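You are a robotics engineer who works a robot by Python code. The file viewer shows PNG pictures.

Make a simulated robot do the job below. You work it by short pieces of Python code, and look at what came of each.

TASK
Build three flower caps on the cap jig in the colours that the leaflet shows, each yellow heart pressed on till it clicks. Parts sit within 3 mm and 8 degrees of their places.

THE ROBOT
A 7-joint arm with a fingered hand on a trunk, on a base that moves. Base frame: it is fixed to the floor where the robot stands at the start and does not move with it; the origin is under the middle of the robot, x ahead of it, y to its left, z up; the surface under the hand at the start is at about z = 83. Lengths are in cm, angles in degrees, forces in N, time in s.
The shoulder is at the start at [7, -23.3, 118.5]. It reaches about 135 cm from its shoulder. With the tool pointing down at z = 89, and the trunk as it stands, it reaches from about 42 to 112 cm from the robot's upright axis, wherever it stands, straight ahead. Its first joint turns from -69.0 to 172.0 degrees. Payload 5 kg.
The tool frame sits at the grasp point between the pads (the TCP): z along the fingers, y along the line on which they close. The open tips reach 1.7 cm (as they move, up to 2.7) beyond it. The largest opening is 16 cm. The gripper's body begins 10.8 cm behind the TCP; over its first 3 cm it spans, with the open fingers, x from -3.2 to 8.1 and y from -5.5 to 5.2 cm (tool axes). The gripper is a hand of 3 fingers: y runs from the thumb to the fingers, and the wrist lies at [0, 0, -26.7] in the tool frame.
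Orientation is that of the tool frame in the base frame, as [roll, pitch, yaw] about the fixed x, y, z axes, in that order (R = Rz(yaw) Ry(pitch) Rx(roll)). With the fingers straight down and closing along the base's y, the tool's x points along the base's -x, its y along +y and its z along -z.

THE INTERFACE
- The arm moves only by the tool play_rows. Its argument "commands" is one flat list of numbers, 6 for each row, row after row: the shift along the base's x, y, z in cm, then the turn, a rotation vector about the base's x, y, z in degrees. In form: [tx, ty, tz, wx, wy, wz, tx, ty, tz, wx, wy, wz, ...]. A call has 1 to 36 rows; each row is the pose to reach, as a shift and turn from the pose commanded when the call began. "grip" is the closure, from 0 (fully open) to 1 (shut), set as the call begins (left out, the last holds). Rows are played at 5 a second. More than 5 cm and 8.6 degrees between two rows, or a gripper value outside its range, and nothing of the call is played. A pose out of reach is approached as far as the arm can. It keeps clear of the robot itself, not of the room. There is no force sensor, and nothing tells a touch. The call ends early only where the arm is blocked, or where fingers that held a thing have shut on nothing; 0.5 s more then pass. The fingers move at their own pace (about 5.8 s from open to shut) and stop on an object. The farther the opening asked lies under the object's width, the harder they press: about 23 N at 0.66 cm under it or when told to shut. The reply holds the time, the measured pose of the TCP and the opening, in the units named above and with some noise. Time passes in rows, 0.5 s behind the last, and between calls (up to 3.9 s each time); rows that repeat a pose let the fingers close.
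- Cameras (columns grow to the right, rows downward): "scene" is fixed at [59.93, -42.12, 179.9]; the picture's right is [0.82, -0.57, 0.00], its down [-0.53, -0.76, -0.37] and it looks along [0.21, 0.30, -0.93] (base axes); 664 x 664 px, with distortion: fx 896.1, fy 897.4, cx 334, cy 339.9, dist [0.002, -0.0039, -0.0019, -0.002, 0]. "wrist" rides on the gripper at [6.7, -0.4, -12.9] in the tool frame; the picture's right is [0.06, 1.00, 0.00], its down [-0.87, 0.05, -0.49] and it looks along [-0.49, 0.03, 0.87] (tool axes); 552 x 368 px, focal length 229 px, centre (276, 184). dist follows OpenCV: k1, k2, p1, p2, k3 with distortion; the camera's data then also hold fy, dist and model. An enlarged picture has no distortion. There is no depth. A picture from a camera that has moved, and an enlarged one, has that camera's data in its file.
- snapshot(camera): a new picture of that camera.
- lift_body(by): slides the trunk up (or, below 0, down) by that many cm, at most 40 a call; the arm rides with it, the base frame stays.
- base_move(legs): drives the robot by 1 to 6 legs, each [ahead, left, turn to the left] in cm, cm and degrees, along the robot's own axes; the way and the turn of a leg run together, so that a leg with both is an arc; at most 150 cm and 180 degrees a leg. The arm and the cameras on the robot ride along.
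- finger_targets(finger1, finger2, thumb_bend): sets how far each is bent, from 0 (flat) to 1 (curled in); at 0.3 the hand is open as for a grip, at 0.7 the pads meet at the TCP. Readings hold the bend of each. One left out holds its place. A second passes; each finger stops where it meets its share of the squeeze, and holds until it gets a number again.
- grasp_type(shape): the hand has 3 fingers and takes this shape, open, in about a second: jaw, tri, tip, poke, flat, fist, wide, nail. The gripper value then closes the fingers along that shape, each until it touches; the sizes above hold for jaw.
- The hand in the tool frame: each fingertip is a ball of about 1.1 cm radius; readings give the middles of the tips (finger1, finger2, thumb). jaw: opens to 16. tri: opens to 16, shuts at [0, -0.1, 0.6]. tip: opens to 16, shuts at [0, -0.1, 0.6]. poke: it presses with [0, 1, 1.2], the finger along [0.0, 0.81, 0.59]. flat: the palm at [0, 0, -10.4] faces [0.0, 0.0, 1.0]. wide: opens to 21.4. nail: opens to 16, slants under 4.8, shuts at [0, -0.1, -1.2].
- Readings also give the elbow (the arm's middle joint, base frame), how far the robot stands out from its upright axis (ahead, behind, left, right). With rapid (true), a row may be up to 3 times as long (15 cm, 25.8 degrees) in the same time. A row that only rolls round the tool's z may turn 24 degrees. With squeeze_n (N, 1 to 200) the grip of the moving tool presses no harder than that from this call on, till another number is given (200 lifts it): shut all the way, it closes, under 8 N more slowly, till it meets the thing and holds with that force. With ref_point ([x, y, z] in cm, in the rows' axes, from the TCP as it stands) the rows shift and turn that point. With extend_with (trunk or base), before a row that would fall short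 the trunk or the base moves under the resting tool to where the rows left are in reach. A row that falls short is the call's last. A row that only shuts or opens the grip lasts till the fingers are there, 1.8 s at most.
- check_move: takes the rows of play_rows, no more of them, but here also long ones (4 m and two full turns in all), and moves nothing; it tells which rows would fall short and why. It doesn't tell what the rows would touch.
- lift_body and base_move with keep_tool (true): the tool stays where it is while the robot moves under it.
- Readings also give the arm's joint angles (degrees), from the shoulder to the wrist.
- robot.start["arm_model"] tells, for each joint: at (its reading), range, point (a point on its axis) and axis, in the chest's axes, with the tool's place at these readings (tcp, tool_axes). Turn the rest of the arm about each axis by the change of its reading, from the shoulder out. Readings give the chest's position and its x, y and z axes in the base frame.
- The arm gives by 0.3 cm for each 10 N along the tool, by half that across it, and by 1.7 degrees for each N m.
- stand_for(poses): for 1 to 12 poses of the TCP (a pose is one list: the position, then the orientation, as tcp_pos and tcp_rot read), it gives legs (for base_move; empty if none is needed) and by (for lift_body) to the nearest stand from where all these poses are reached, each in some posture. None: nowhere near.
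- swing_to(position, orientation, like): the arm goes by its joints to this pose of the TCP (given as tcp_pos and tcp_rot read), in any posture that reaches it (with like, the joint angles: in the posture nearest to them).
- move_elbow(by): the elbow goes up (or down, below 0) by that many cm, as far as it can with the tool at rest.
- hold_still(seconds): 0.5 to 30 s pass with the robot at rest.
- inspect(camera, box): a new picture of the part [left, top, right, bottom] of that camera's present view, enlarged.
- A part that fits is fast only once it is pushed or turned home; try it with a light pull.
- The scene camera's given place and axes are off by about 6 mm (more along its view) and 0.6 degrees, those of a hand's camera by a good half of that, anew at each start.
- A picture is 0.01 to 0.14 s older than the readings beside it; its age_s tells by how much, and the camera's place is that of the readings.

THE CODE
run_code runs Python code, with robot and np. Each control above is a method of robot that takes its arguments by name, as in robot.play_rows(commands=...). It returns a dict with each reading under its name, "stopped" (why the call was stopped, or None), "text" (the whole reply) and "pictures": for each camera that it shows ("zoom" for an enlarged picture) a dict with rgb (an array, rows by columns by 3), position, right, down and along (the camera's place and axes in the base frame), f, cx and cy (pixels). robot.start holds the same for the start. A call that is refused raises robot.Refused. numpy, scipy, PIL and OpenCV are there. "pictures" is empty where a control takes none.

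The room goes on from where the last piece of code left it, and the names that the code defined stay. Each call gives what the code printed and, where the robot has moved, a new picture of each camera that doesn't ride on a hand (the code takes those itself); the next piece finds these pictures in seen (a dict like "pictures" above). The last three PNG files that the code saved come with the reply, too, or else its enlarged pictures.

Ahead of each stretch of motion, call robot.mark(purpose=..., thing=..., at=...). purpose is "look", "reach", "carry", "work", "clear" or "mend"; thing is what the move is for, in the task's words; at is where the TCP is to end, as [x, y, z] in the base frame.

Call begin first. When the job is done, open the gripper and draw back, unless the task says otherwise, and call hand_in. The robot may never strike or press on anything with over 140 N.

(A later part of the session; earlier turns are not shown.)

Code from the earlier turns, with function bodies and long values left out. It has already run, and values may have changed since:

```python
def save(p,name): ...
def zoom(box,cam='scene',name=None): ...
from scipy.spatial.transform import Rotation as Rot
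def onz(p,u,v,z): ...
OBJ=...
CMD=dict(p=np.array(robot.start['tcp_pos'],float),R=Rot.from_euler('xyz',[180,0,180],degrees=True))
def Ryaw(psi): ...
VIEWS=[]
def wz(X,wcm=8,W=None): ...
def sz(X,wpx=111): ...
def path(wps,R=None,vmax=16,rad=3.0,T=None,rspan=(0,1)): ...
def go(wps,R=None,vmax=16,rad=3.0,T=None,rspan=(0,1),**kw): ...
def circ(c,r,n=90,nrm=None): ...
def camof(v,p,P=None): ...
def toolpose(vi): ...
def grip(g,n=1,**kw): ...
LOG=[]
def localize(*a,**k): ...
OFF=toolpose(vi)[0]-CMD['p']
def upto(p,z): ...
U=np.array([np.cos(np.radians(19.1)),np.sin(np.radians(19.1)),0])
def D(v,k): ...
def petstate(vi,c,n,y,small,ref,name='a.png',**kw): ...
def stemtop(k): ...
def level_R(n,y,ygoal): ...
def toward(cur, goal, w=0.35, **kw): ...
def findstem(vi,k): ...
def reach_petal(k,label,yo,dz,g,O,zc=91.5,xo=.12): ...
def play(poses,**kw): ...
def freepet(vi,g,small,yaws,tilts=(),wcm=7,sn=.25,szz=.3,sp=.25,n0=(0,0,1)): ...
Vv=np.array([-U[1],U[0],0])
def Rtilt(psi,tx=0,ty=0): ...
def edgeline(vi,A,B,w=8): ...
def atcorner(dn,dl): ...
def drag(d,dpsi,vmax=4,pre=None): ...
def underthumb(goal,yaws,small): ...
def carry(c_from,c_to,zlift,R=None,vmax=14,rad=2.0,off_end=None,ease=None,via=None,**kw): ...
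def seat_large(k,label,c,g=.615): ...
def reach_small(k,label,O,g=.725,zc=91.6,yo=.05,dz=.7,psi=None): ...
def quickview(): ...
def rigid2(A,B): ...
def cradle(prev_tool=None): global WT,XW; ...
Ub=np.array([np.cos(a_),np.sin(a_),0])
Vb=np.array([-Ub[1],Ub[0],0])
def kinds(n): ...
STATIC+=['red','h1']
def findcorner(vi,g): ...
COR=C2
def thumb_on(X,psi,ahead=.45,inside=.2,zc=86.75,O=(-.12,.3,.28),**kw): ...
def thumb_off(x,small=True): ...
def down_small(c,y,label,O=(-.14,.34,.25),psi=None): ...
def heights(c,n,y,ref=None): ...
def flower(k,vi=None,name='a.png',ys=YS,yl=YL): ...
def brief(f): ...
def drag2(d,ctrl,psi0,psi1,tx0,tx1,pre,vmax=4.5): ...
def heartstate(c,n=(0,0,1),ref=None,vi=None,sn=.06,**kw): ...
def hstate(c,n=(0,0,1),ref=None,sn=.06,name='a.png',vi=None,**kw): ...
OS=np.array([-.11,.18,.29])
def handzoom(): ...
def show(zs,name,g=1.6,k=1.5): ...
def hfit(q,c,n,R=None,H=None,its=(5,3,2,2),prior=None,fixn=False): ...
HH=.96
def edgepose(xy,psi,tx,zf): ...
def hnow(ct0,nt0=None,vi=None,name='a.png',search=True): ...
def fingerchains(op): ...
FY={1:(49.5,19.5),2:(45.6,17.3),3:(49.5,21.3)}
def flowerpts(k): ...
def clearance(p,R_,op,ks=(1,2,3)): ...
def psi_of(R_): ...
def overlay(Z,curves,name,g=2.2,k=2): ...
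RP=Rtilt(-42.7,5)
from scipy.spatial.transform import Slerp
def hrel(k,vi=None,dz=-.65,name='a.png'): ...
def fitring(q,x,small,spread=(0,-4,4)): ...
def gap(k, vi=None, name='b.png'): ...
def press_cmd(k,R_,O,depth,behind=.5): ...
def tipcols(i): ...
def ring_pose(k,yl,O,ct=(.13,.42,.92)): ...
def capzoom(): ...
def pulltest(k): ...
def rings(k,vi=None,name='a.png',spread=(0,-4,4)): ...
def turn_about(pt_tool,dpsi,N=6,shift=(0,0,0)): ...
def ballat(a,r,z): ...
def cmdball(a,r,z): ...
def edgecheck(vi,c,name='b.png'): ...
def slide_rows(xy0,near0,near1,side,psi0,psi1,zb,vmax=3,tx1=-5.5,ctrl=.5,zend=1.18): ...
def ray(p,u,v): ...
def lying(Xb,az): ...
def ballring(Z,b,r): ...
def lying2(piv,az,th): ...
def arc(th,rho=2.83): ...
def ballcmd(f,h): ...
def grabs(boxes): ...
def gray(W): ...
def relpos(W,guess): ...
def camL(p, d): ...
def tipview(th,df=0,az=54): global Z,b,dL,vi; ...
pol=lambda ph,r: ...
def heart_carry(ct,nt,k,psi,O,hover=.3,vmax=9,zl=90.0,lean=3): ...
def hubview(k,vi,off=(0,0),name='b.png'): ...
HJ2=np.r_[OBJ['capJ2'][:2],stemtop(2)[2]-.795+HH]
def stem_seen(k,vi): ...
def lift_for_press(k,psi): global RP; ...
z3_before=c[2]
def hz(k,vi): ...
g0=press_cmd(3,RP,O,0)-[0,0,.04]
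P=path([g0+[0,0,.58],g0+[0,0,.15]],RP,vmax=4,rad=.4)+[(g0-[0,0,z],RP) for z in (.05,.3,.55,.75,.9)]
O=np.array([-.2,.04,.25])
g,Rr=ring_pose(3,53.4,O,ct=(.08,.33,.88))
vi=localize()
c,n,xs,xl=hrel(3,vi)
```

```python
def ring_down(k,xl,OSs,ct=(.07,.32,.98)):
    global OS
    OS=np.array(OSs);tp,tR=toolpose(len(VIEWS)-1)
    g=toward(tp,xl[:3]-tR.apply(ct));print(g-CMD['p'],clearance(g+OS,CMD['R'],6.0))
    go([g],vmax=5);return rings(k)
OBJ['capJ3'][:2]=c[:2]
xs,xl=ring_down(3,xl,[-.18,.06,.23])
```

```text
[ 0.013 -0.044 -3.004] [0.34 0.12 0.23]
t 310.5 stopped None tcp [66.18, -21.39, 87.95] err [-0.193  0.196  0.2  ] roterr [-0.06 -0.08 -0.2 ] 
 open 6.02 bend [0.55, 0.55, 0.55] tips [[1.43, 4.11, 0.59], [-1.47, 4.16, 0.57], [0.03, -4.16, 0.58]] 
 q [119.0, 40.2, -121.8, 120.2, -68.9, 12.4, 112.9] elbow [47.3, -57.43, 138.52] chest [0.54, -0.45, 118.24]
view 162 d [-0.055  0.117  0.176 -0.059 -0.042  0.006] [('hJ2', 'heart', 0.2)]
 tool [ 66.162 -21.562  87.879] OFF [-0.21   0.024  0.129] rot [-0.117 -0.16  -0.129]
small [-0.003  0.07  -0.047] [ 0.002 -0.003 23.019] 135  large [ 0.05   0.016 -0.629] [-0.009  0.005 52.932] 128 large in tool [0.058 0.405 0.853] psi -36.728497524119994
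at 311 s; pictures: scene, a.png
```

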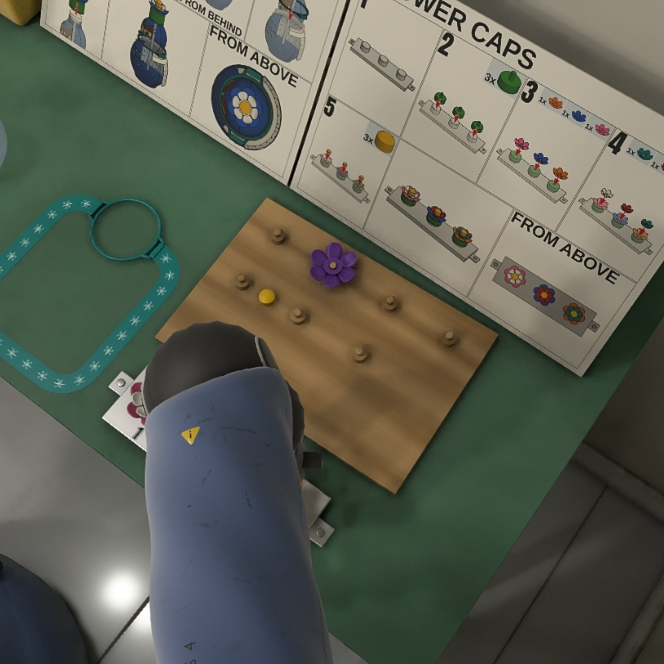

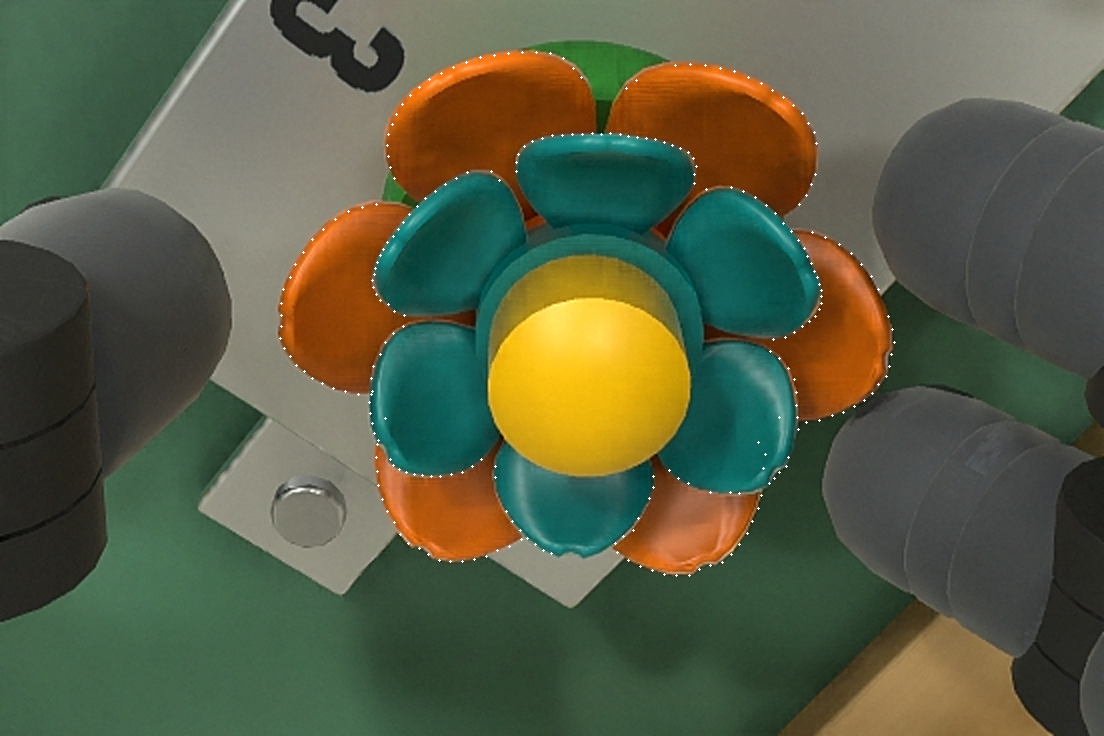

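```python
g=pulltest(3)
```

```text
t 311.5 stopped None tcp [66.17, -21.38, 87.97] err [-0.203  0.206  0.22 ] roterr [-0.06 -0.08 -0.2 ] 
 open 4.85 bend [0.58, 0.58, 0.58] tips [[1.54, 3.52, 0.64], [-1.52, 3.62, 0.53], [0.01, -3.58, 0.51]] 
 q [119.0, 40.3, -121.8, 120.3, -68.8, 12.4, 112.9] elbow [47.3, -57.43, 138.52] chest [0.53, -0.45, 118.24]
view 163 d [-0.066  0.122  0.163 -0.061 -0.048  0.003] [('hJ2', 'heart', 0.2)]
 tool [ 66.149 -21.554  87.913] OFF [-0.223  0.032  0.163] rot [-0.09  -0.18  -0.128]
heart bottom-stem [ 0.001  0.005 -0.828] axis [0.002 0.001 1.   ] 285 0.16
small [-0.05   0.034 -0.037] [ 0.002 -0.002 23.248] 135  large [ 0.015 -0.034 -0.657] [-0.013  0.012 53.075] 116  heart bottom - hub [ 0.051 -0.029 -0.034]
t 312.6 stopped None tcp [66.13, -21.51, 88.41] err [-0.243  0.076  0.24 ] roterr [-0.06 -0.08 -0.2 ] 
 open 4.85 bend [0.58, 0.58, 0.58] tips [[1.54, 3.52, 0.64], [-1.56, 3.52, 0.58], [0.01, -3.58, 0.51]] 
 q [119.3, 40.3, -121.6, 120.2, -69.1, 12.8, 112.9] elbow [47.17, -57.19, 138.86] chest [0.53, -0.45, 118.24]
view 164 d [-0.048 -0.017  0.075 -0.059 -0.03   0.042] [('ped_teal', 'ped', 0.3), ('hJ2', 'heart', 0.2)]
 tool [ 66.158 -21.544  88.427] OFF [-0.214  0.042  0.257] rot [-0.059 -0.173 -0.149]
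heart bottom-stem [ 0.031  0.03  -0.336] axis [0.007 0.014 1.   ] 281 0.14
small [-0.042  0.055  0.511] [ 0.012  0.011 23.062] 139  large [ 0.027 -0.021 -0.126] [-0.006  0.023 53.125] 113  heart bottom - hub [ 0.073 -0.025 -0.09 ]
cap lower edge row 84.73333333333333
cap lower edge row 84.6
heart rose [0.035 0.037 0.492]
at 313 s; pictures: scene, a.png, b.png
```

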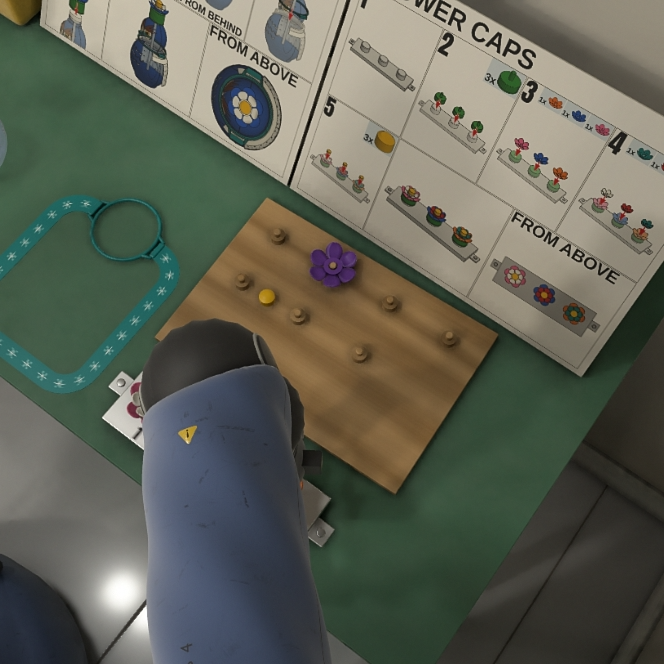

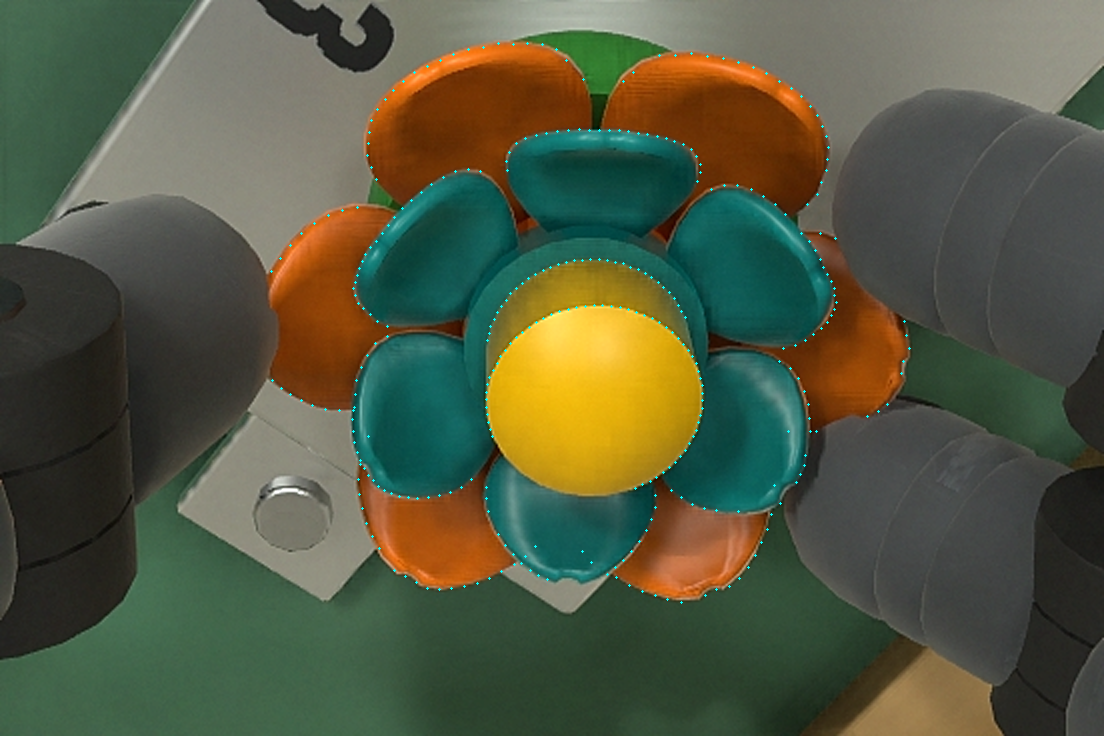

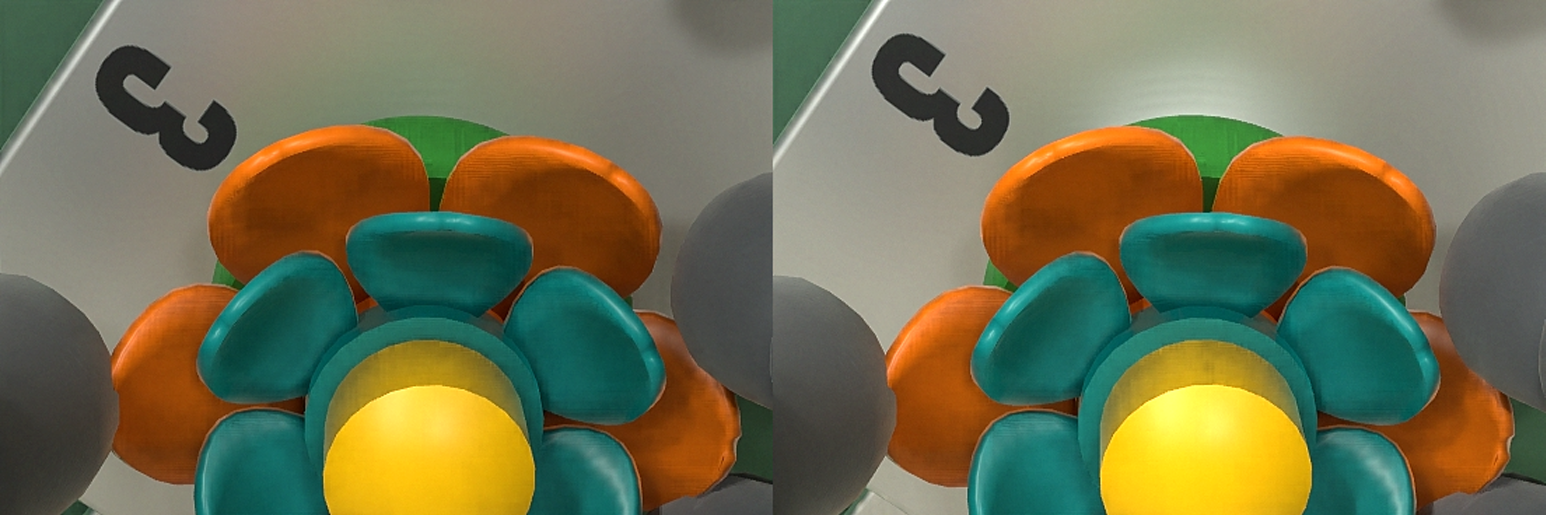

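```python
robot.mark(purpose='clear',thing='flower cap 3',at=list(map(float,g+OFF)))
play(turn_about([.07,.37,1.0],-3.5,4,shift=(0,0,-.46)))
grip(.62)
FY[3]=(49.6,19.6)
vi=localize();c,n,xs,xl=hrel(3,vi);print('flower 2',hz(2,vi),'flower 3',c)
OBJ['capJ3'][:2]=c[:2];FY[3]=(xl[5],xs[5])
qh=camof('s',sz(OBJ['h1'],111));r=hfit(qh,OBJ['h1']-[0,0,.07],[0,0,1],fixn=True);print(r[0],OBJ['h1']);save(qh,'b.png')
```

```text
t 313.7 stopped None tcp [65.99, -21.41, 88.03] err [-0.362  0.165  0.32 ] roterr [0.064 0.077 0.3  ] 
 open 4.85 bend [0.58, 0.58, 0.58] tips [[1.54, 3.52, 0.64], [-1.56, 3.52, 0.58], [0.01, -3.58, 0.51]] 
 q [119.2, 40.2, -122.0, 120.3, -68.6, 12.7, 116.1] elbow [47.13, -57.25, 138.5] chest [0.53, -0.44, 118.25]
t 314.8 stopped None tcp [65.98, -21.41, 88.04] err [-0.372  0.165  0.33 ] roterr [0.128 0.153 0.3  ] 
 open 6.0 bend [0.55, 0.55, 0.55] tips [[1.55, 4.13, 0.64], [-1.44, 3.99, 0.66], [0.0, -4.22, 0.51]] 
 q [119.2, 40.2, -122.0, 120.3, -68.6, 12.7, 116.1] elbow [47.13, -57.25, 138.5] chest [0.53, -0.45, 118.25]
view 165 d [-0.072  0.116  0.088 -0.052 -0.039  0.003] [('hJ2', 'heart', 0.2)]
 tool [ 66.055 -21.506  87.934] OFF [-0.298  0.069  0.224] rot [ 0.114 -0.012  0.225]
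heart bottom-stem [-0.01   0.031 -0.848] axis [0.002 0.    1.   ] 282 0.21
small [-0.059  0.038 -0.055] [ 0.005 -0.001 22.073] 139  large [-0.022 -0.008 -0.64 ] [-0.012  0.001 52.045] 132  heart bottom - hub [ 0.048 -0.007 -0.036]
flower 2 (array([ 63.538, -13.113,  88.496]), array([0.001, 0.002, 1.   ]), 322, np.float64(0.21)) flower 3 [ 66.301 -21.189  88.523]
[78.352  0.008 84.144] [78.209 -0.416 84.86 ]
at 315 s; pictures: scene, a.png, b.png
```

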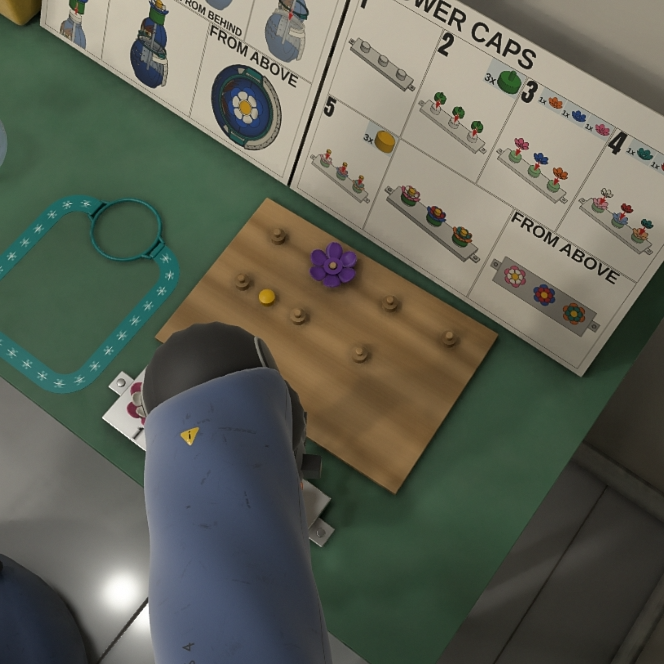

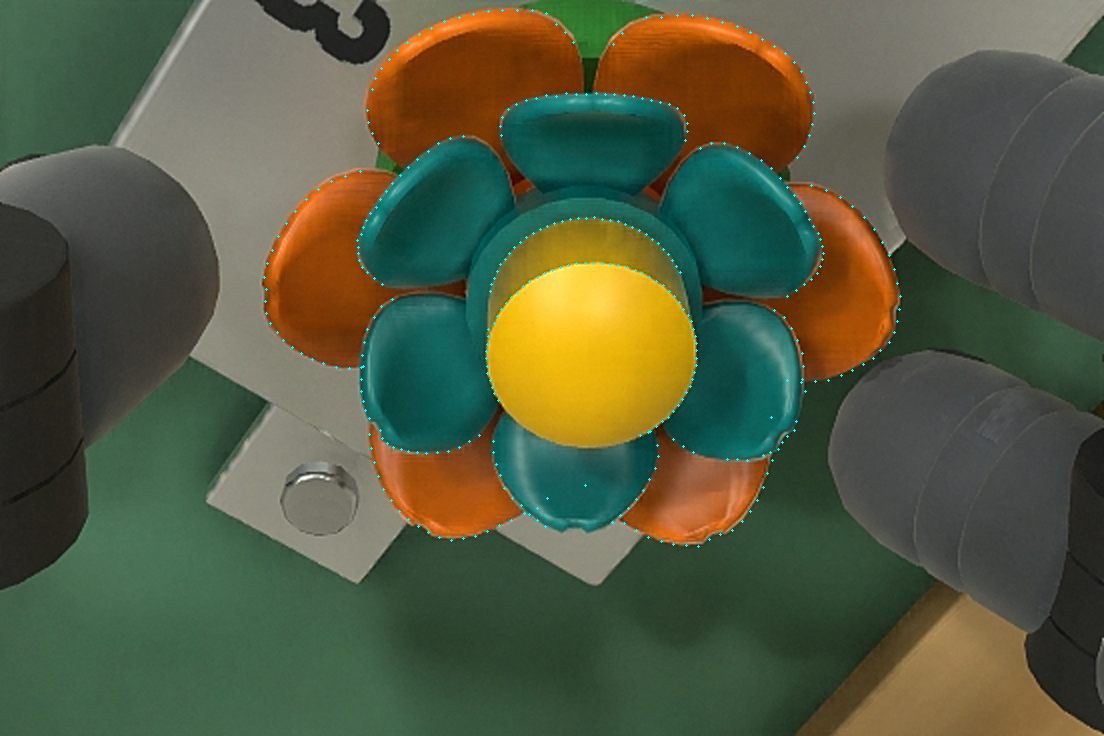

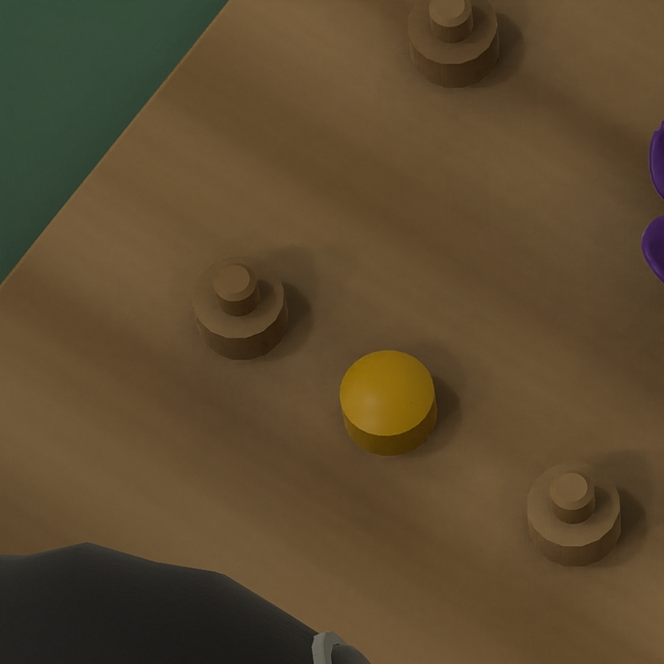

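```python
OBJ['hJ3']=c+[-.02,0,.11];STATIC.append('hJ3')
h1=onz(qh,387.5,393.5,84.8);pr=onz(qh,239,303,84.96);pt_=onz(qh,573.5,509,84.96);print(h1,pr,pt_,OBJ['ped_teal'])
O=np.array([-.2,.2,.28])
for l in (1.2,1.5,2.0):
    for ps in (-60,-64,-68,-72):
        p,R_=edgepose(COR+.8*Ub-l*Vb,ps,-11,83.82+1.17);print(l,ps,clearance(p,R_,2.0),end=' | ')
    print()
p,R_=edgepose(COR+.8*Ub-1.3*Vb-O,-68,-11,83.5+1.17)
rv=(R_*CMD['R'].inv()).as_rotvec(degrees=True)
print(robot.check_move(commands=[0,0,4,0,0,0]+list(map(float,np.r_[p-CMD['p'],rv])))['text'])
print([(l['vi'],l['q'][6],round(psi_of(toolpose(l['vi'])[1]))) for l in LOG if l['vi'] in (88,92,103,104,63,115)])
```

```text
[78.229 -0.306 84.8  ] [76.843  2.926 84.96 ] [79.844 -4.484 84.96 ] [79.875 -4.487 84.96 ]
1.2 -60 [-0.13  7.23  6.23] | 1.2 -64 [0.19 7.26 6.11] | 1.2 -68 [0.57 7.28 5.98] | 1.2 -72 [0.98 7.3  5.85] | 
1.5 -60 [-0.31  7.06  6.14] | 1.5 -64 [-0.04  7.09  6.02] | 1.5 -68 [0.31 7.12 5.9 ] | 1.5 -72 [0.71 7.14 5.77] | 
2.0 -60 [-0.54  6.79  6.01] | 2.0 -64 [-0.38  6.83  5.9 ] | 2.0 -68 [-0.09  6.86  5.78] | 2.0 -72 [0.27 6.89 5.65] | 
every row is in reach
fingertips at the last pose, as now bent (base frame): [[68.7, 4.7, 85.4], [69.8, 1.9, 85.4], [61.7, 0.2, 84.0]]
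[(63, 146.1, -70), (88, 135.0, -40), (92, 127.5, -45), (103, 101.7, -8), (104, 101.7, -7), (115, 132.8, -62)]
at 315 s; pictures: scene
```

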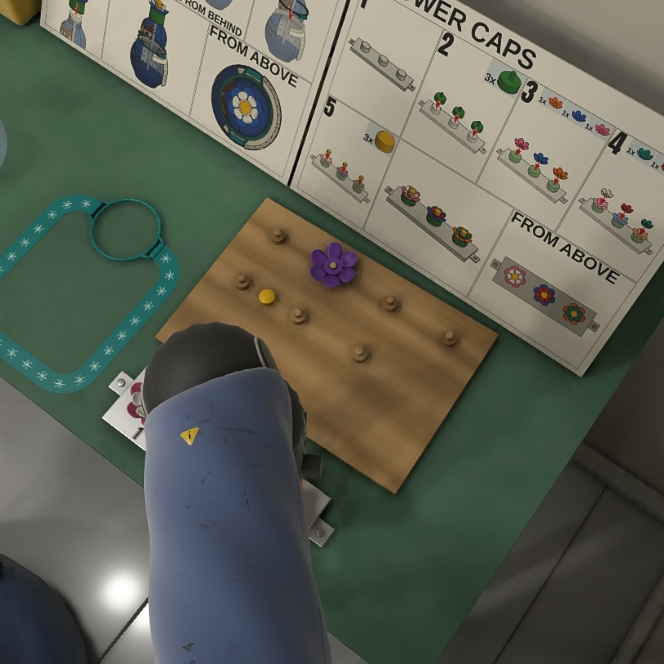

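```python
qj=camof('s',zoom([95,345,206,456]));save(qj,'a.png')
qj2=camof('s',zoom([240,470,351,581]));save(qj2,'b.png')
W103=camof(103,VIEWS[103]['W']);jc=onz(W103,803-552,120,84.31);print('jig corner',jc)
plate=np.array([jc-a*np.array(Vv)[:3]-b_*np.array(U)[:3] for a in np.arange(0,26,.25) for b_ in (0,.5,1,1.5,2,3)]) if len(Vv)==3 else None
def clear_pts(p,R_,op,X_):
    out=[]
    for ch in fingerchains(op):
        S=np.vstack([a+(b-a)*t for a,b in zip(ch[:-1],ch[1:]) for t in np.linspace(0,1,12)])
        out.append((np.linalg.norm((p+R_.apply(S[:,:3]))[:,None]-X_[None],axis=2)-S[:,3:4]).min())
    return np.round(out,2)
for ps in (-30,-35,-40,-45,-68):
    d=min(.85,1.9*np.cos(np.radians(ps+68.2))-.95);print('psi',ps,'d',round(d,2))
    for l in (1.2,2,4,5,6,7,7.5,8,8.5,9,10,11,14,15,16,17,18,24.6):
        p,R_=edgepose(COR+d*Ub-l*Vb,ps,-11,83.82+1.17);print('  %.1f: %.2f/%.2f'%(l,clearance(p,R_,1.7).min(),clear_pts(p,R_,1.7,plate).min()),end='')
    print()
```

```text
jig corner [62.737  0.421 84.31 ]
psi -30 d 0.54
  1.2: -1.35/0.08  2.0: -1.28/0.11  4.0: -1.19/0.18  5.0: -0.53/0.21  6.0: 0.30/0.25  7.0: 0.30/0.28  7.5: 0.01/0.30  8.0: -0.18/0.32  8.5: -0.51/0.34  9.0: -0.79/0.36  10.0: -0.99/0.39  11.0: -0.86/0.43  14.0: 0.11/0.53  15.0: 0.84/0.57  16.0: 0.13/0.61  17.0: -0.42/0.64  18.0: -0.63/0.67  24.6: 2.16/0.91
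psi -35 d 0.64
  1.2: -1.32/0.02  2.0: -1.22/0.05  4.0: -1.25/0.12  5.0: -0.97/0.15  6.0: -0.12/0.18  7.0: 0.57/0.22  7.5: 0.19/0.23  8.0: -0.11/0.25  8.5: -0.35/0.27  9.0: -0.62/0.29  10.0: -1.12/0.32  11.0: -1.09/0.36  14.0: -0.34/0.46  15.0: 0.47/0.49  16.0: 0.37/0.53  17.0: -0.29/0.56  18.0: -0.74/0.60  24.6: 1.74/0.82
psi -40 d 0.72
  1.2: -1.10/-0.03  2.0: -1.11/-0.00  4.0: -1.26/0.06  5.0: -1.35/0.09  6.0: -0.56/0.13  7.0: 0.34/0.16  7.5: 0.47/0.18  8.0: 0.15/0.19  8.5: -0.19/0.21  9.0: -0.46/0.23  10.0: -1.04/0.26  11.0: -1.28/0.30  14.0: -0.77/0.39  15.0: 0.02/0.43  16.0: 0.63/0.46  17.0: -0.02/0.50  18.0: -0.67/0.53  24.6: 1.28/0.75
psi -45 d 0.8
  1.2: -0.91/-0.08  2.0: -1.21/-0.05  4.0: -1.22/0.02  5.0: -1.09/0.05  6.0: -1.01/0.08  7.0: -0.11/0.11  7.5: 0.36/0.13  8.0: 0.39/0.14  8.5: 0.15/0.16  9.0: -0.23/0.18  10.0: -0.78/0.21  11.0: -1.33/0.24  14.0: -1.12/0.34  15.0: -0.43/0.37  16.0: 0.43/0.40  17.0: 0.23/0.44  18.0: -0.43/0.47  24.6: 0.82/0.69
psi -68 d 0.85
  1.2: 0.62/-0.17  2.0: -0.02/-0.22  4.0: -1.35/-0.17  5.0: -1.21/-0.14  6.0: -1.21/-0.11  7.0: -1.18/-0.08  7.5: -1.30/-0.06  8.0: -1.29/-0.04  8.5: -0.84/-0.03  9.0: -0.36/-0.01  10.0: 0.19/0.02  11.0: -0.07/0.05  14.0: -1.33/0.14  15.0: -1.31/0.17  16.0: -1.18/0.20  17.0: -0.85/0.23  18.0: 0.06/0.26  24.6: -1.17/0.46
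at 315 s; pictures: a.png, b.png
```

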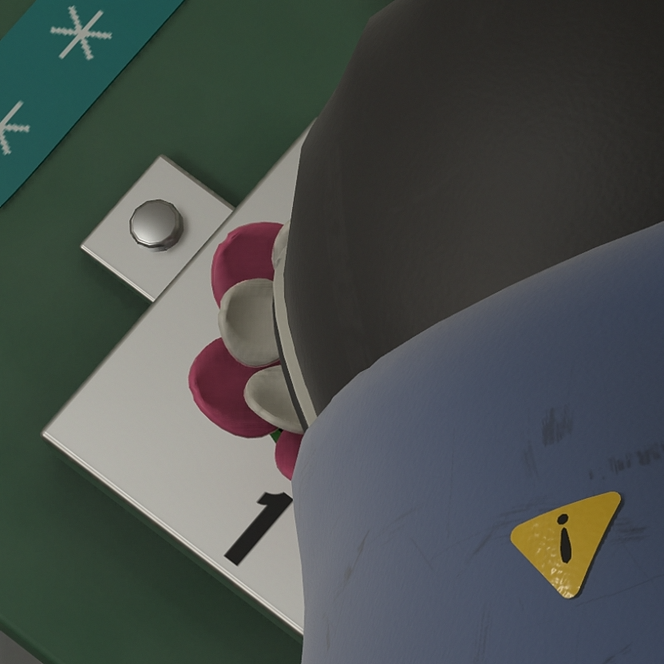

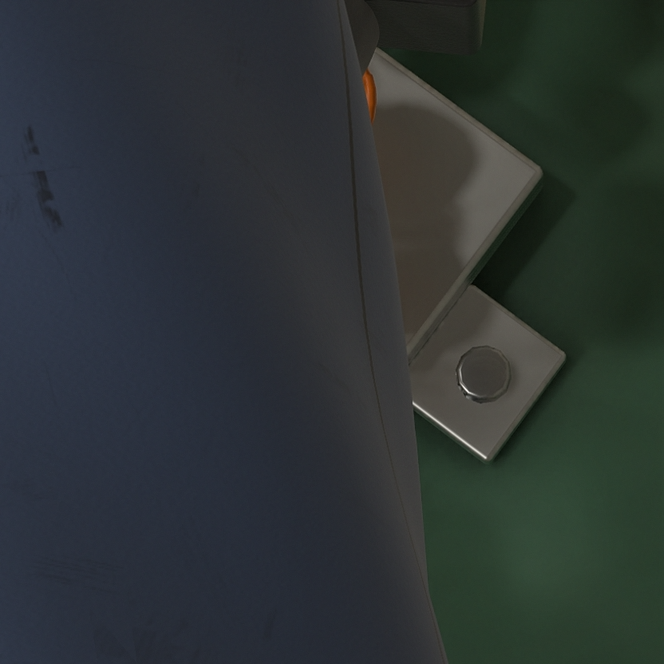

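```python
PEGS=np.vstack([circ(np.r_[p_[:2],z_],r_,24) for p_ in (pr,pt_,OBJ['ped_orange'],OBJ['ped_white']) for z_,r_ in ((84.96,.9),(85.5,.42),(86.0,.42))]+[circ(OBJ['purple']+[0,0,.45],3.0,48)])
def slide_rows2(xy0,near0,l0,near1,l1,ctrl,psi0,psi1,zb,vmax=5,tx1=-10.5,zend=1.2,zs=1.36):
    d=(near1-near0)*Ub-(l1-l0)*Vb;ct=(ctrl[0]-near0)*Ub-(ctrl[1]-l0)*Vb
    N=max(6,int(np.ceil(1.6*np.linalg.norm(d)/vmax*5)));t=np.arange(1,N+1)/N;P=[]
    for k in (3*t*t-2*t**3)*.6+.4*(6*t**2-8*t**3+3*t**4):
        dd=2*k*(1-k)*ct+k*k*d;nr=near0+dd@Ub;u=np.clip((near1+1.15-nr)/1.15,0,1)
        P.append(edgepose(xy0+dd,psi0+(psi1-psi0)*min(1,k/.85),tx1*u,zb+zs+(zend-zs)*u))
    return P
nr0,l0=(h1-COR)@Ub,-(h1-COR)@Vb
P=slide_rows2(h1,nr0,l0,.7,15.6,(5,8.9),-72,-38,83.82)
for p,R_ in P: print(np.round(p,2),clear_pts(p,R_,2,PEGS),clearance(p,R_,2).min(),clear_pts(p,R_,2,plate).min())
```

```text
[77.73 -0.55 85.78] [2.26 0.76 1.19] 7.9 8.73
[77.46 -0.72 85.78] [2.53 0.59 1.04] 7.61 8.48
[77.05 -0.99 85.78] [2.97 0.4  0.87] 7.19 8.09
[76.55 -1.36 85.78] [3.56 0.35 0.69] 6.68 7.61
[75.98 -1.82 85.78] [4.01 0.55 0.59] 6.16 7.07
[75.39 -2.38 85.78] [4.41 0.93 0.6 ] 5.66 6.48
[74.79 -3.02 85.78] [4.87 1.45 0.73] 5.27 5.88
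[74.21 -3.73 85.78] [5.4  1.99 0.97] 4.81 5.28
[73.66 -4.51 85.78] [5.97 2.65 1.21] 3.99 4.69
[73.17 -5.32 85.78] [6.58 3.36 1.55] 3.26 4.14
[72.73 -6.17 85.78] [7.21 4.1  1.96] 2.64 3.64
[72.35 -7.02 85.78] [7.84 4.43 2.42] 2.19 3.18
[72.03 -7.85 85.78] [8.46 4.77 2.89] 1.92 2.77
[71.76 -8.64 85.78] [9.06 5.12 3.36] 1.53 2.4
[71.55 -9.37 85.78] [9.61 5.44 3.79] 1.23 2.09
[ 71.36 -10.03  85.7 ] [10.13  5.78  4.34] 0.81 1.64
[ 71.2  -10.6   85.58] [10.57  6.18  4.94] 0.57 1.2
[ 71.09 -11.06  85.49] [10.92  6.53  5.43] 0.55 0.86
[ 71.02 -11.39  85.42] [11.17  6.79  5.8 ] 0.63 0.63
[ 70.97 -11.59  85.39] [11.3   6.95  6.02] 0.71 0.48
[ 70.96 -11.66  85.37] [11.31  7.    6.09] 0.74 0.44
at 315 s; pictures: none, as the robot has not moved
```

```python
RH1=Rtilt(-72,0);O=np.array([-.15,.15,.28]);E=np.r_[h1[:2],87.1]-RH1.apply([.06,.3,0])-O
robot.mark(purpose='clear',thing='flower cap 3',at=list(map(float,upto(CMD['p']+OFF,91.1))))
go([upto(CMD['p'],90.8)],vmax=7)
robot.mark(purpose='reach',thing='yellow heart',at=list(map(float,upto(E+O,85.8))))
p0=CMD['p'].copy()
P=path([upto(p0+(E-p0)*.1,91.3),upto(p0+(E-p0)*.7,91.3),E+[0,0,1.6],E],RH1,vmax=14,rad=2,rspan=(.1,.85))
print(len(P),min(clearance(p+O,R_,op).min() for p,R_ in P for op in (2,4,6)),min(clear_pts(p+O,R_,2,PEGS).min() for p,R_ in P))
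play(P,grip=.875,squeeze_n=10)
OBJ['h1']=np.r_[h1[:2],84.86]
vi=localize();tp,tR=toolpose(vi);c,n,ct,nt=hnow(tR.inv().apply(h1-tp),vi=vi);print('board CMD z',CMD['p'][2]-ct[2]-HH,'left',-(c-COR)@Vb)
qe=camof('s',sz(COR+[0,0,83.85]-24*Vb,111));overlay(qe,[(np.array([COR+[0,0,83.8]-t*Vb for t in np.arange(17,31,.5)]),(255,0,255))],'b.png',1.8,1.6)
```

```text
t 316.0 stopped None tcp [66.13, -21.57, 90.97] err [-0.222  0.005  0.17 ] roterr [0.205 0.089 0.3  ] 
 open 6.01 bend [0.55, 0.55, 0.55] tips [[1.55, 4.13, 0.64], [-1.48, 4.14, 0.63], [0.0, -4.22, 0.51]] 
 q [121.2, 40.5, -120.6, 120.0, -70.4, 15.3, 115.6] elbow [46.49, -57.44, 139.73] chest [0.53, -0.45, 118.25]
14 1.38 1.44
t 319.4 stopped None tcp [77.8, -0.48, 87.04] err [-0.312  0.126  0.22 ] roterr [0.064 0.126 0.   ] 
 open 2.0 bend [0.65, 0.65, 0.65] tips [[1.56, 2.0, 0.76], [-1.47, 2.14, 0.6], [-0.12, -2.2, 0.5]] 
 q [110.6, 17.6, -114.6, 97.0, -69.6, 17.1, 150.2] elbow [58.67, -37.04, 136.12] chest [0.57, -0.27, 118.44]
 drop h1 heart 5.4
view 166 d [-0.146  0.23   0.106  0.007  0.126  0.039] [('ped_orange', 'ped', 0.4), ('ped_pink', 'ped', 1.1), ('ped_blue', 'ped', 0.5), ('ped_teal', 'ped', 0.5), ('ped_white', 'ped', 0.8), ('hJ2', 'heart', 0.3)]
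 tool [77.849 -0.664 87.077] OFF [-0.263 -0.057  0.257] rot [ 0.184 -0.155  0.051]
heart top [78.213 -0.49  84.75 ] axis [-0.002 -0.     1.   ] 318 0.28 | in tool [0.047 0.391 2.328] [ 0.002  0.002 -1.   ] near 11.16
 h [1.735 1.728 1.874] radial [2.163 2.335 2.595] bottom [78.214 -0.49  83.79 ]
board CMD z 83.5315028444109 left 8.246170965166638
at 319 s; pictures: scene, a.png, b.png
```

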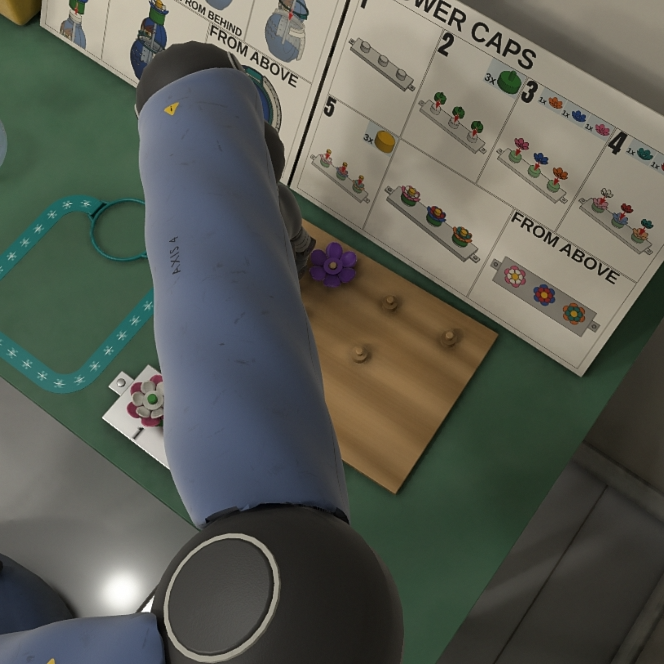

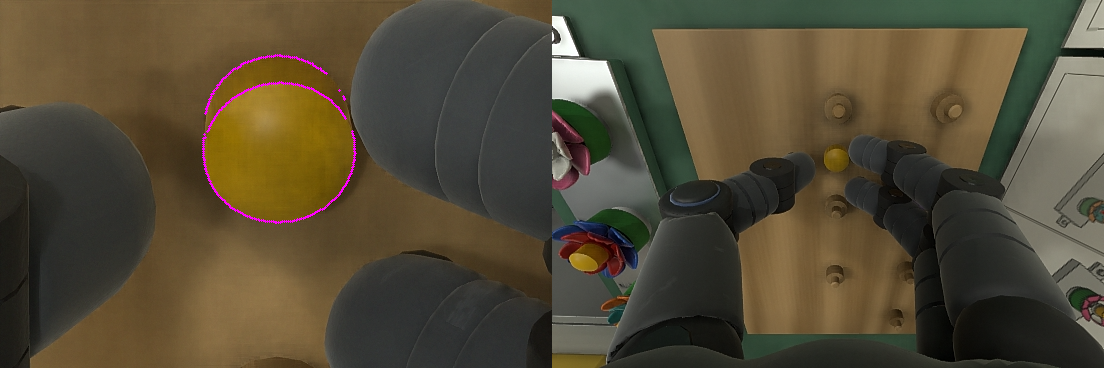

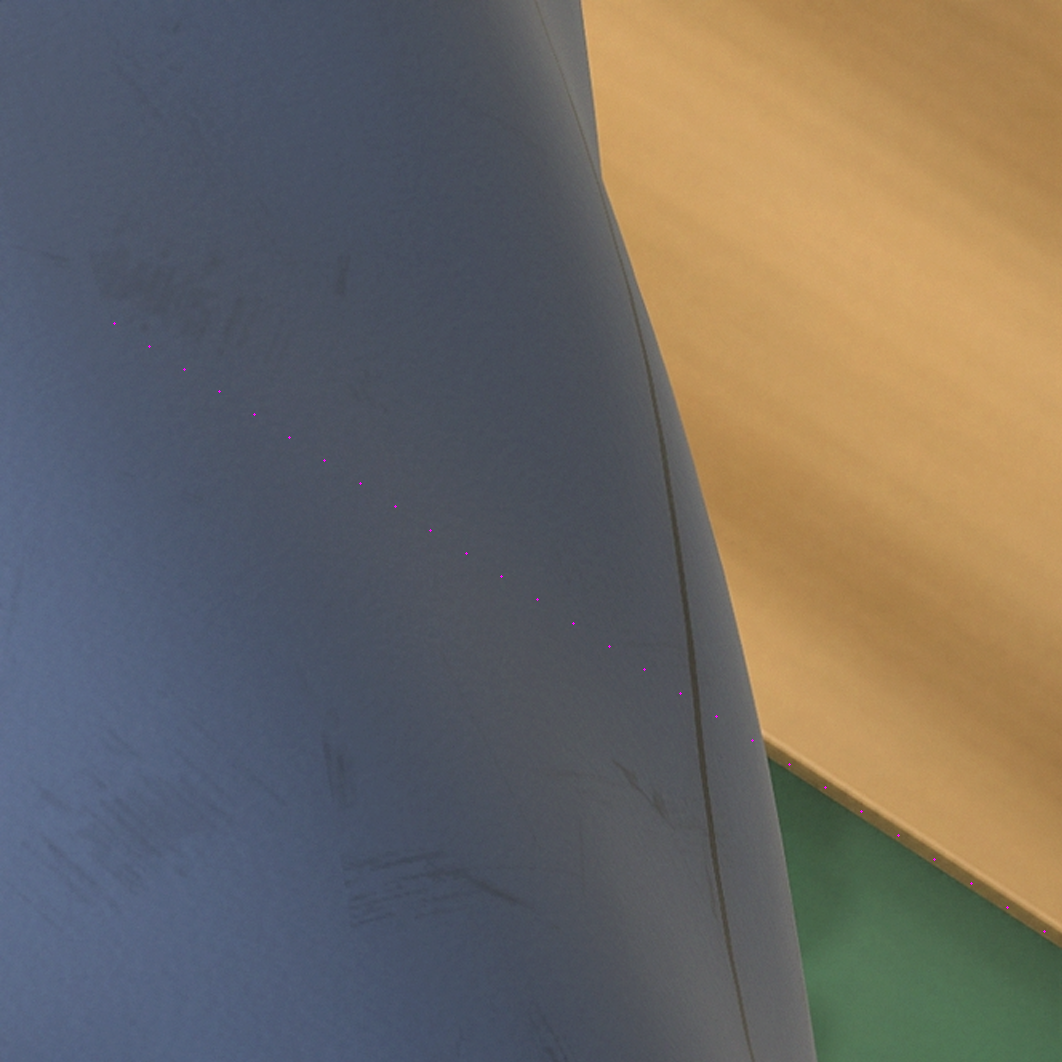

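```python
ZB=83.5
hc=CMD['p']+CMD['R'].apply(ct);xy0=hc+Ryaw(-72).apply([0,.13,0])
P0=edgepose(xy0,-72,0,ZB+1.38)
P=[(CMD['p']+(P0[0]-CMD['p'])*[min(1,2*k),min(1,2*k),k],CMD['R']) for k in (.15,.5,.82,.97)]+slide_rows2(xy0,11.29,8.15,.66,15.65,(5,8.9),-72,-38,ZB,zend=1.19,zs=1.38)
STATIC.remove('h1')
robot.mark(purpose='reach',thing='yellow heart',at=list(map(float,P[-1][0]+OFF)))
play(P)
c,n,ct,nt=hnow([.06,.85,.7]);tp,tR=toolpose(len(VIEWS)-1);print(clearance(tp,tR,2),clear_pts(tp,tR,2,plate))
edgecheck(len(VIEWS)-1,c)
```

```text
t 324.9 stopped None tcp [70.92, -11.61, 85.38] err [-0.314  0.159  0.337] roterr [0.044 0.219 0.3  ] 
 open 1.98 bend [0.65, 0.65, 0.65] tips [[1.51, 2.12, 0.69], [-1.47, 2.14, 0.6], [-0.12, -2.2, 0.5]] 
 q [114.0, 35.7, -119.6, 117.1, -58.7, 5.6, 117.6] elbow [51.34, -53.27, 135.87] chest [0.52, -0.47, 118.26]
view 167 d [-0.021  0.073  0.051  0.001 -0.086  0.048] [('ped_orange', 'ped', 1.0), ('ped_blue', 'ped', 0.5), ('ped_white', 'ped', 1.1), ('hJ2', 'heart', 0.5), ('hJ3', 'heart', 0.9)]
 tool [ 71.031 -11.698  85.332] OFF [-0.203  0.071  0.289] rot [-0.009  0.05   0.022]
heart top [ 71.575 -10.908  84.761] axis [-0.002  0.001  1.   ] 303 0.21 | in tool [0.058 0.838 0.736] [ 0.003  0.181 -0.983] near 1.12
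 h [ 0.369  0.365 -0.269] radial [1.899 2.002 3.04 ] bottom [ 71.577 -10.908  83.801]
[0.78 5.12 6.7 ] [0.45 3.81 5.42]
at 325 s; pictures: scene, a.png, b.png
```

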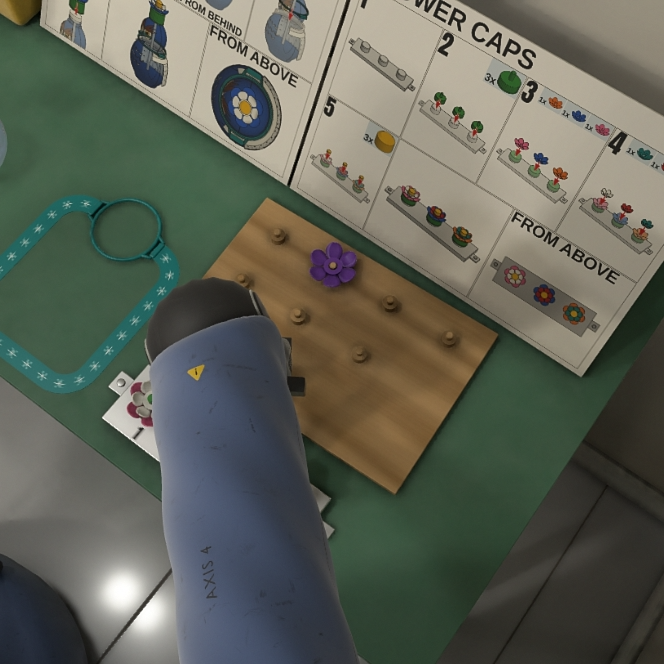

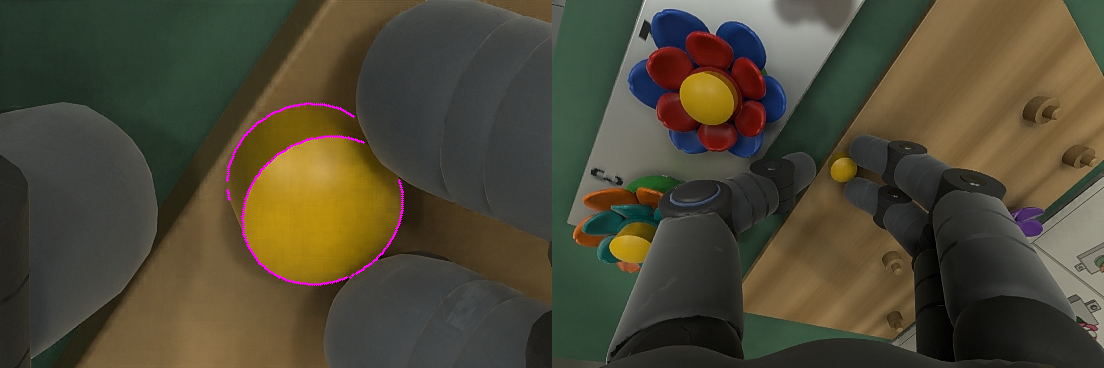

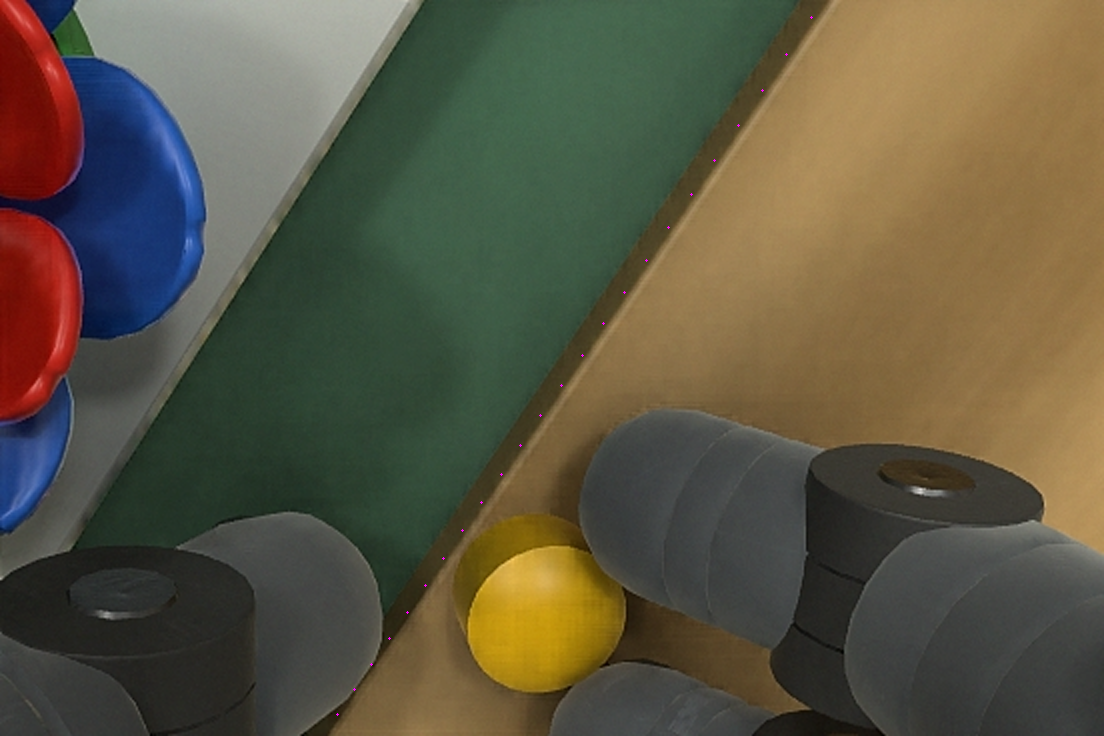

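```python
grip(.975,squeeze_n=3.2)
c,n,ct,nt=hnow([.05,.45,.65])
```

```text
t 325.9 stopped None tcp [70.92, -11.61, 85.43] err [-0.314  0.159  0.387] roterr [0.105 0.298 0.3  ] 
 open 0.92 bend [0.68, 0.68, 0.67] tips [[1.55, 1.45, 0.6], [-1.49, 1.45, 0.6], [0.03, -1.56, 0.41]] 
 q [114.0, 35.7, -119.5, 117.1, -58.7, 5.7, 117.5] elbow [51.34, -53.27, 135.87] chest [0.51, -0.46, 118.26]
view 168 d [-0.084  0.127  0.021 -0.041  0.001  0.055] [('ped_orange', 'ped', 1.0), ('ped_blue', 'ped', 0.5), ('ped_white', 'ped', 1.1), ('hJ2', 'heart', 0.5), ('hJ3', 'heart', 0.8)]
 tool [ 71.03  -11.699  85.393] OFF [-0.203  0.07   0.35 ] rot [0.054 0.036 0.035]
heart top [ 71.248 -11.286  84.791] axis [0.009 0.019 1.   ] 194 0.35 | in tool [0.081 0.342 0.676] [ 0.005  0.203 -0.979] near 0.66
 h [ 0.307  0.29  -0.166] radial [1.775 1.91  1.91 ] bottom [ 71.239 -11.304  83.831]
at 326 s; pictures: scene, a.png
```

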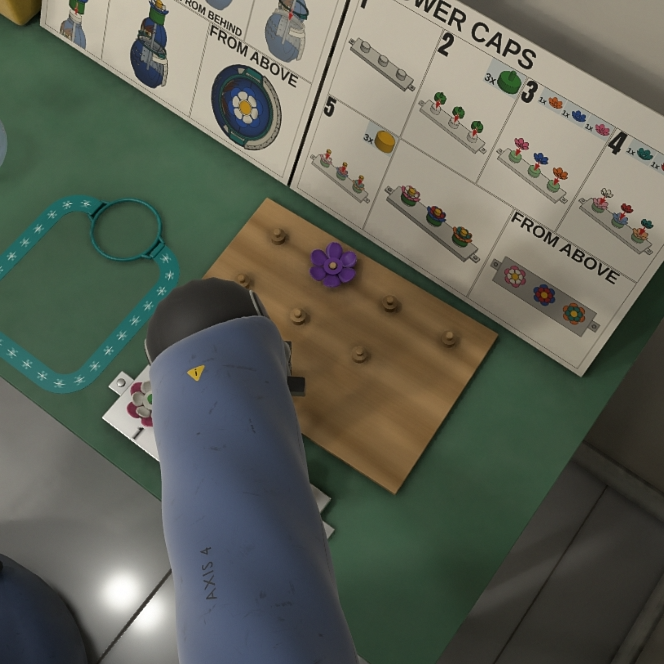

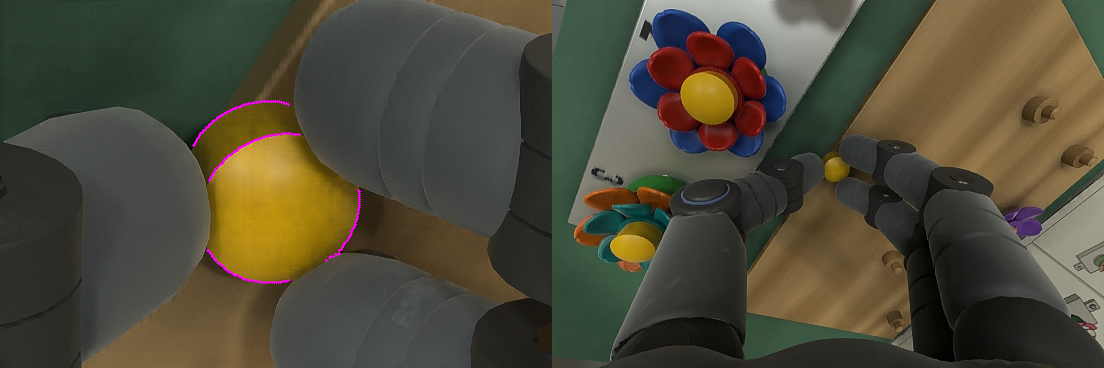

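```python
robot.mark(purpose='carry',thing='yellow heart',at=list(map(float,stemtop(1)+[0,0,1.5])))
play([(CMD['p']+[0,0,z]+.25*z*Ub*(z>.2),CMD['R']) for z in (.06,.16,.28,.38,.45,.5)])
c,n,ct,nt=hnow(ct,nt)
```

```text
t 327.6 stopped None tcp [71.17, -11.43, 85.83] err [-0.18   0.293  0.287] roterr [0.044 0.219 0.3  ] 
 open 0.86 bend [0.68, 0.68, 0.67] tips [[1.55, 1.45, 0.6], [-1.49, 1.45, 0.6], [0.03, -1.56, 0.41]] 
 q [114.2, 35.6, -119.3, 116.9, -59.0, 6.1, 117.5] elbow [51.25, -53.33, 136.14] chest [0.53, -0.47, 118.26]
view 169 d [ 0.008  0.111  0.08  -0.071 -0.024  0.083] [('ped_orange', 'ped', 1.0), ('ped_blue', 'ped', 0.6), ('ped_white', 'ped', 1.1), ('hJ2', 'heart', 0.5), ('hJ3', 'heart', 0.8)]
 tool [ 71.211 -11.629  85.768] OFF [-0.139  0.093  0.225] rot [-0.021  0.082  0.05 ]
heart top [ 71.42  -11.226  85.138] axis [0.028 0.04  0.999] 181 0.22 | in tool [0.083 0.325 0.7  ] [ 0.004  0.229 -0.974] near 0.82
 h [ 0.36   0.349 -0.188] radial [1.776 1.913 1.894] bottom [ 71.393 -11.265  84.179]
at 328 s; pictures: scene, a.png
```

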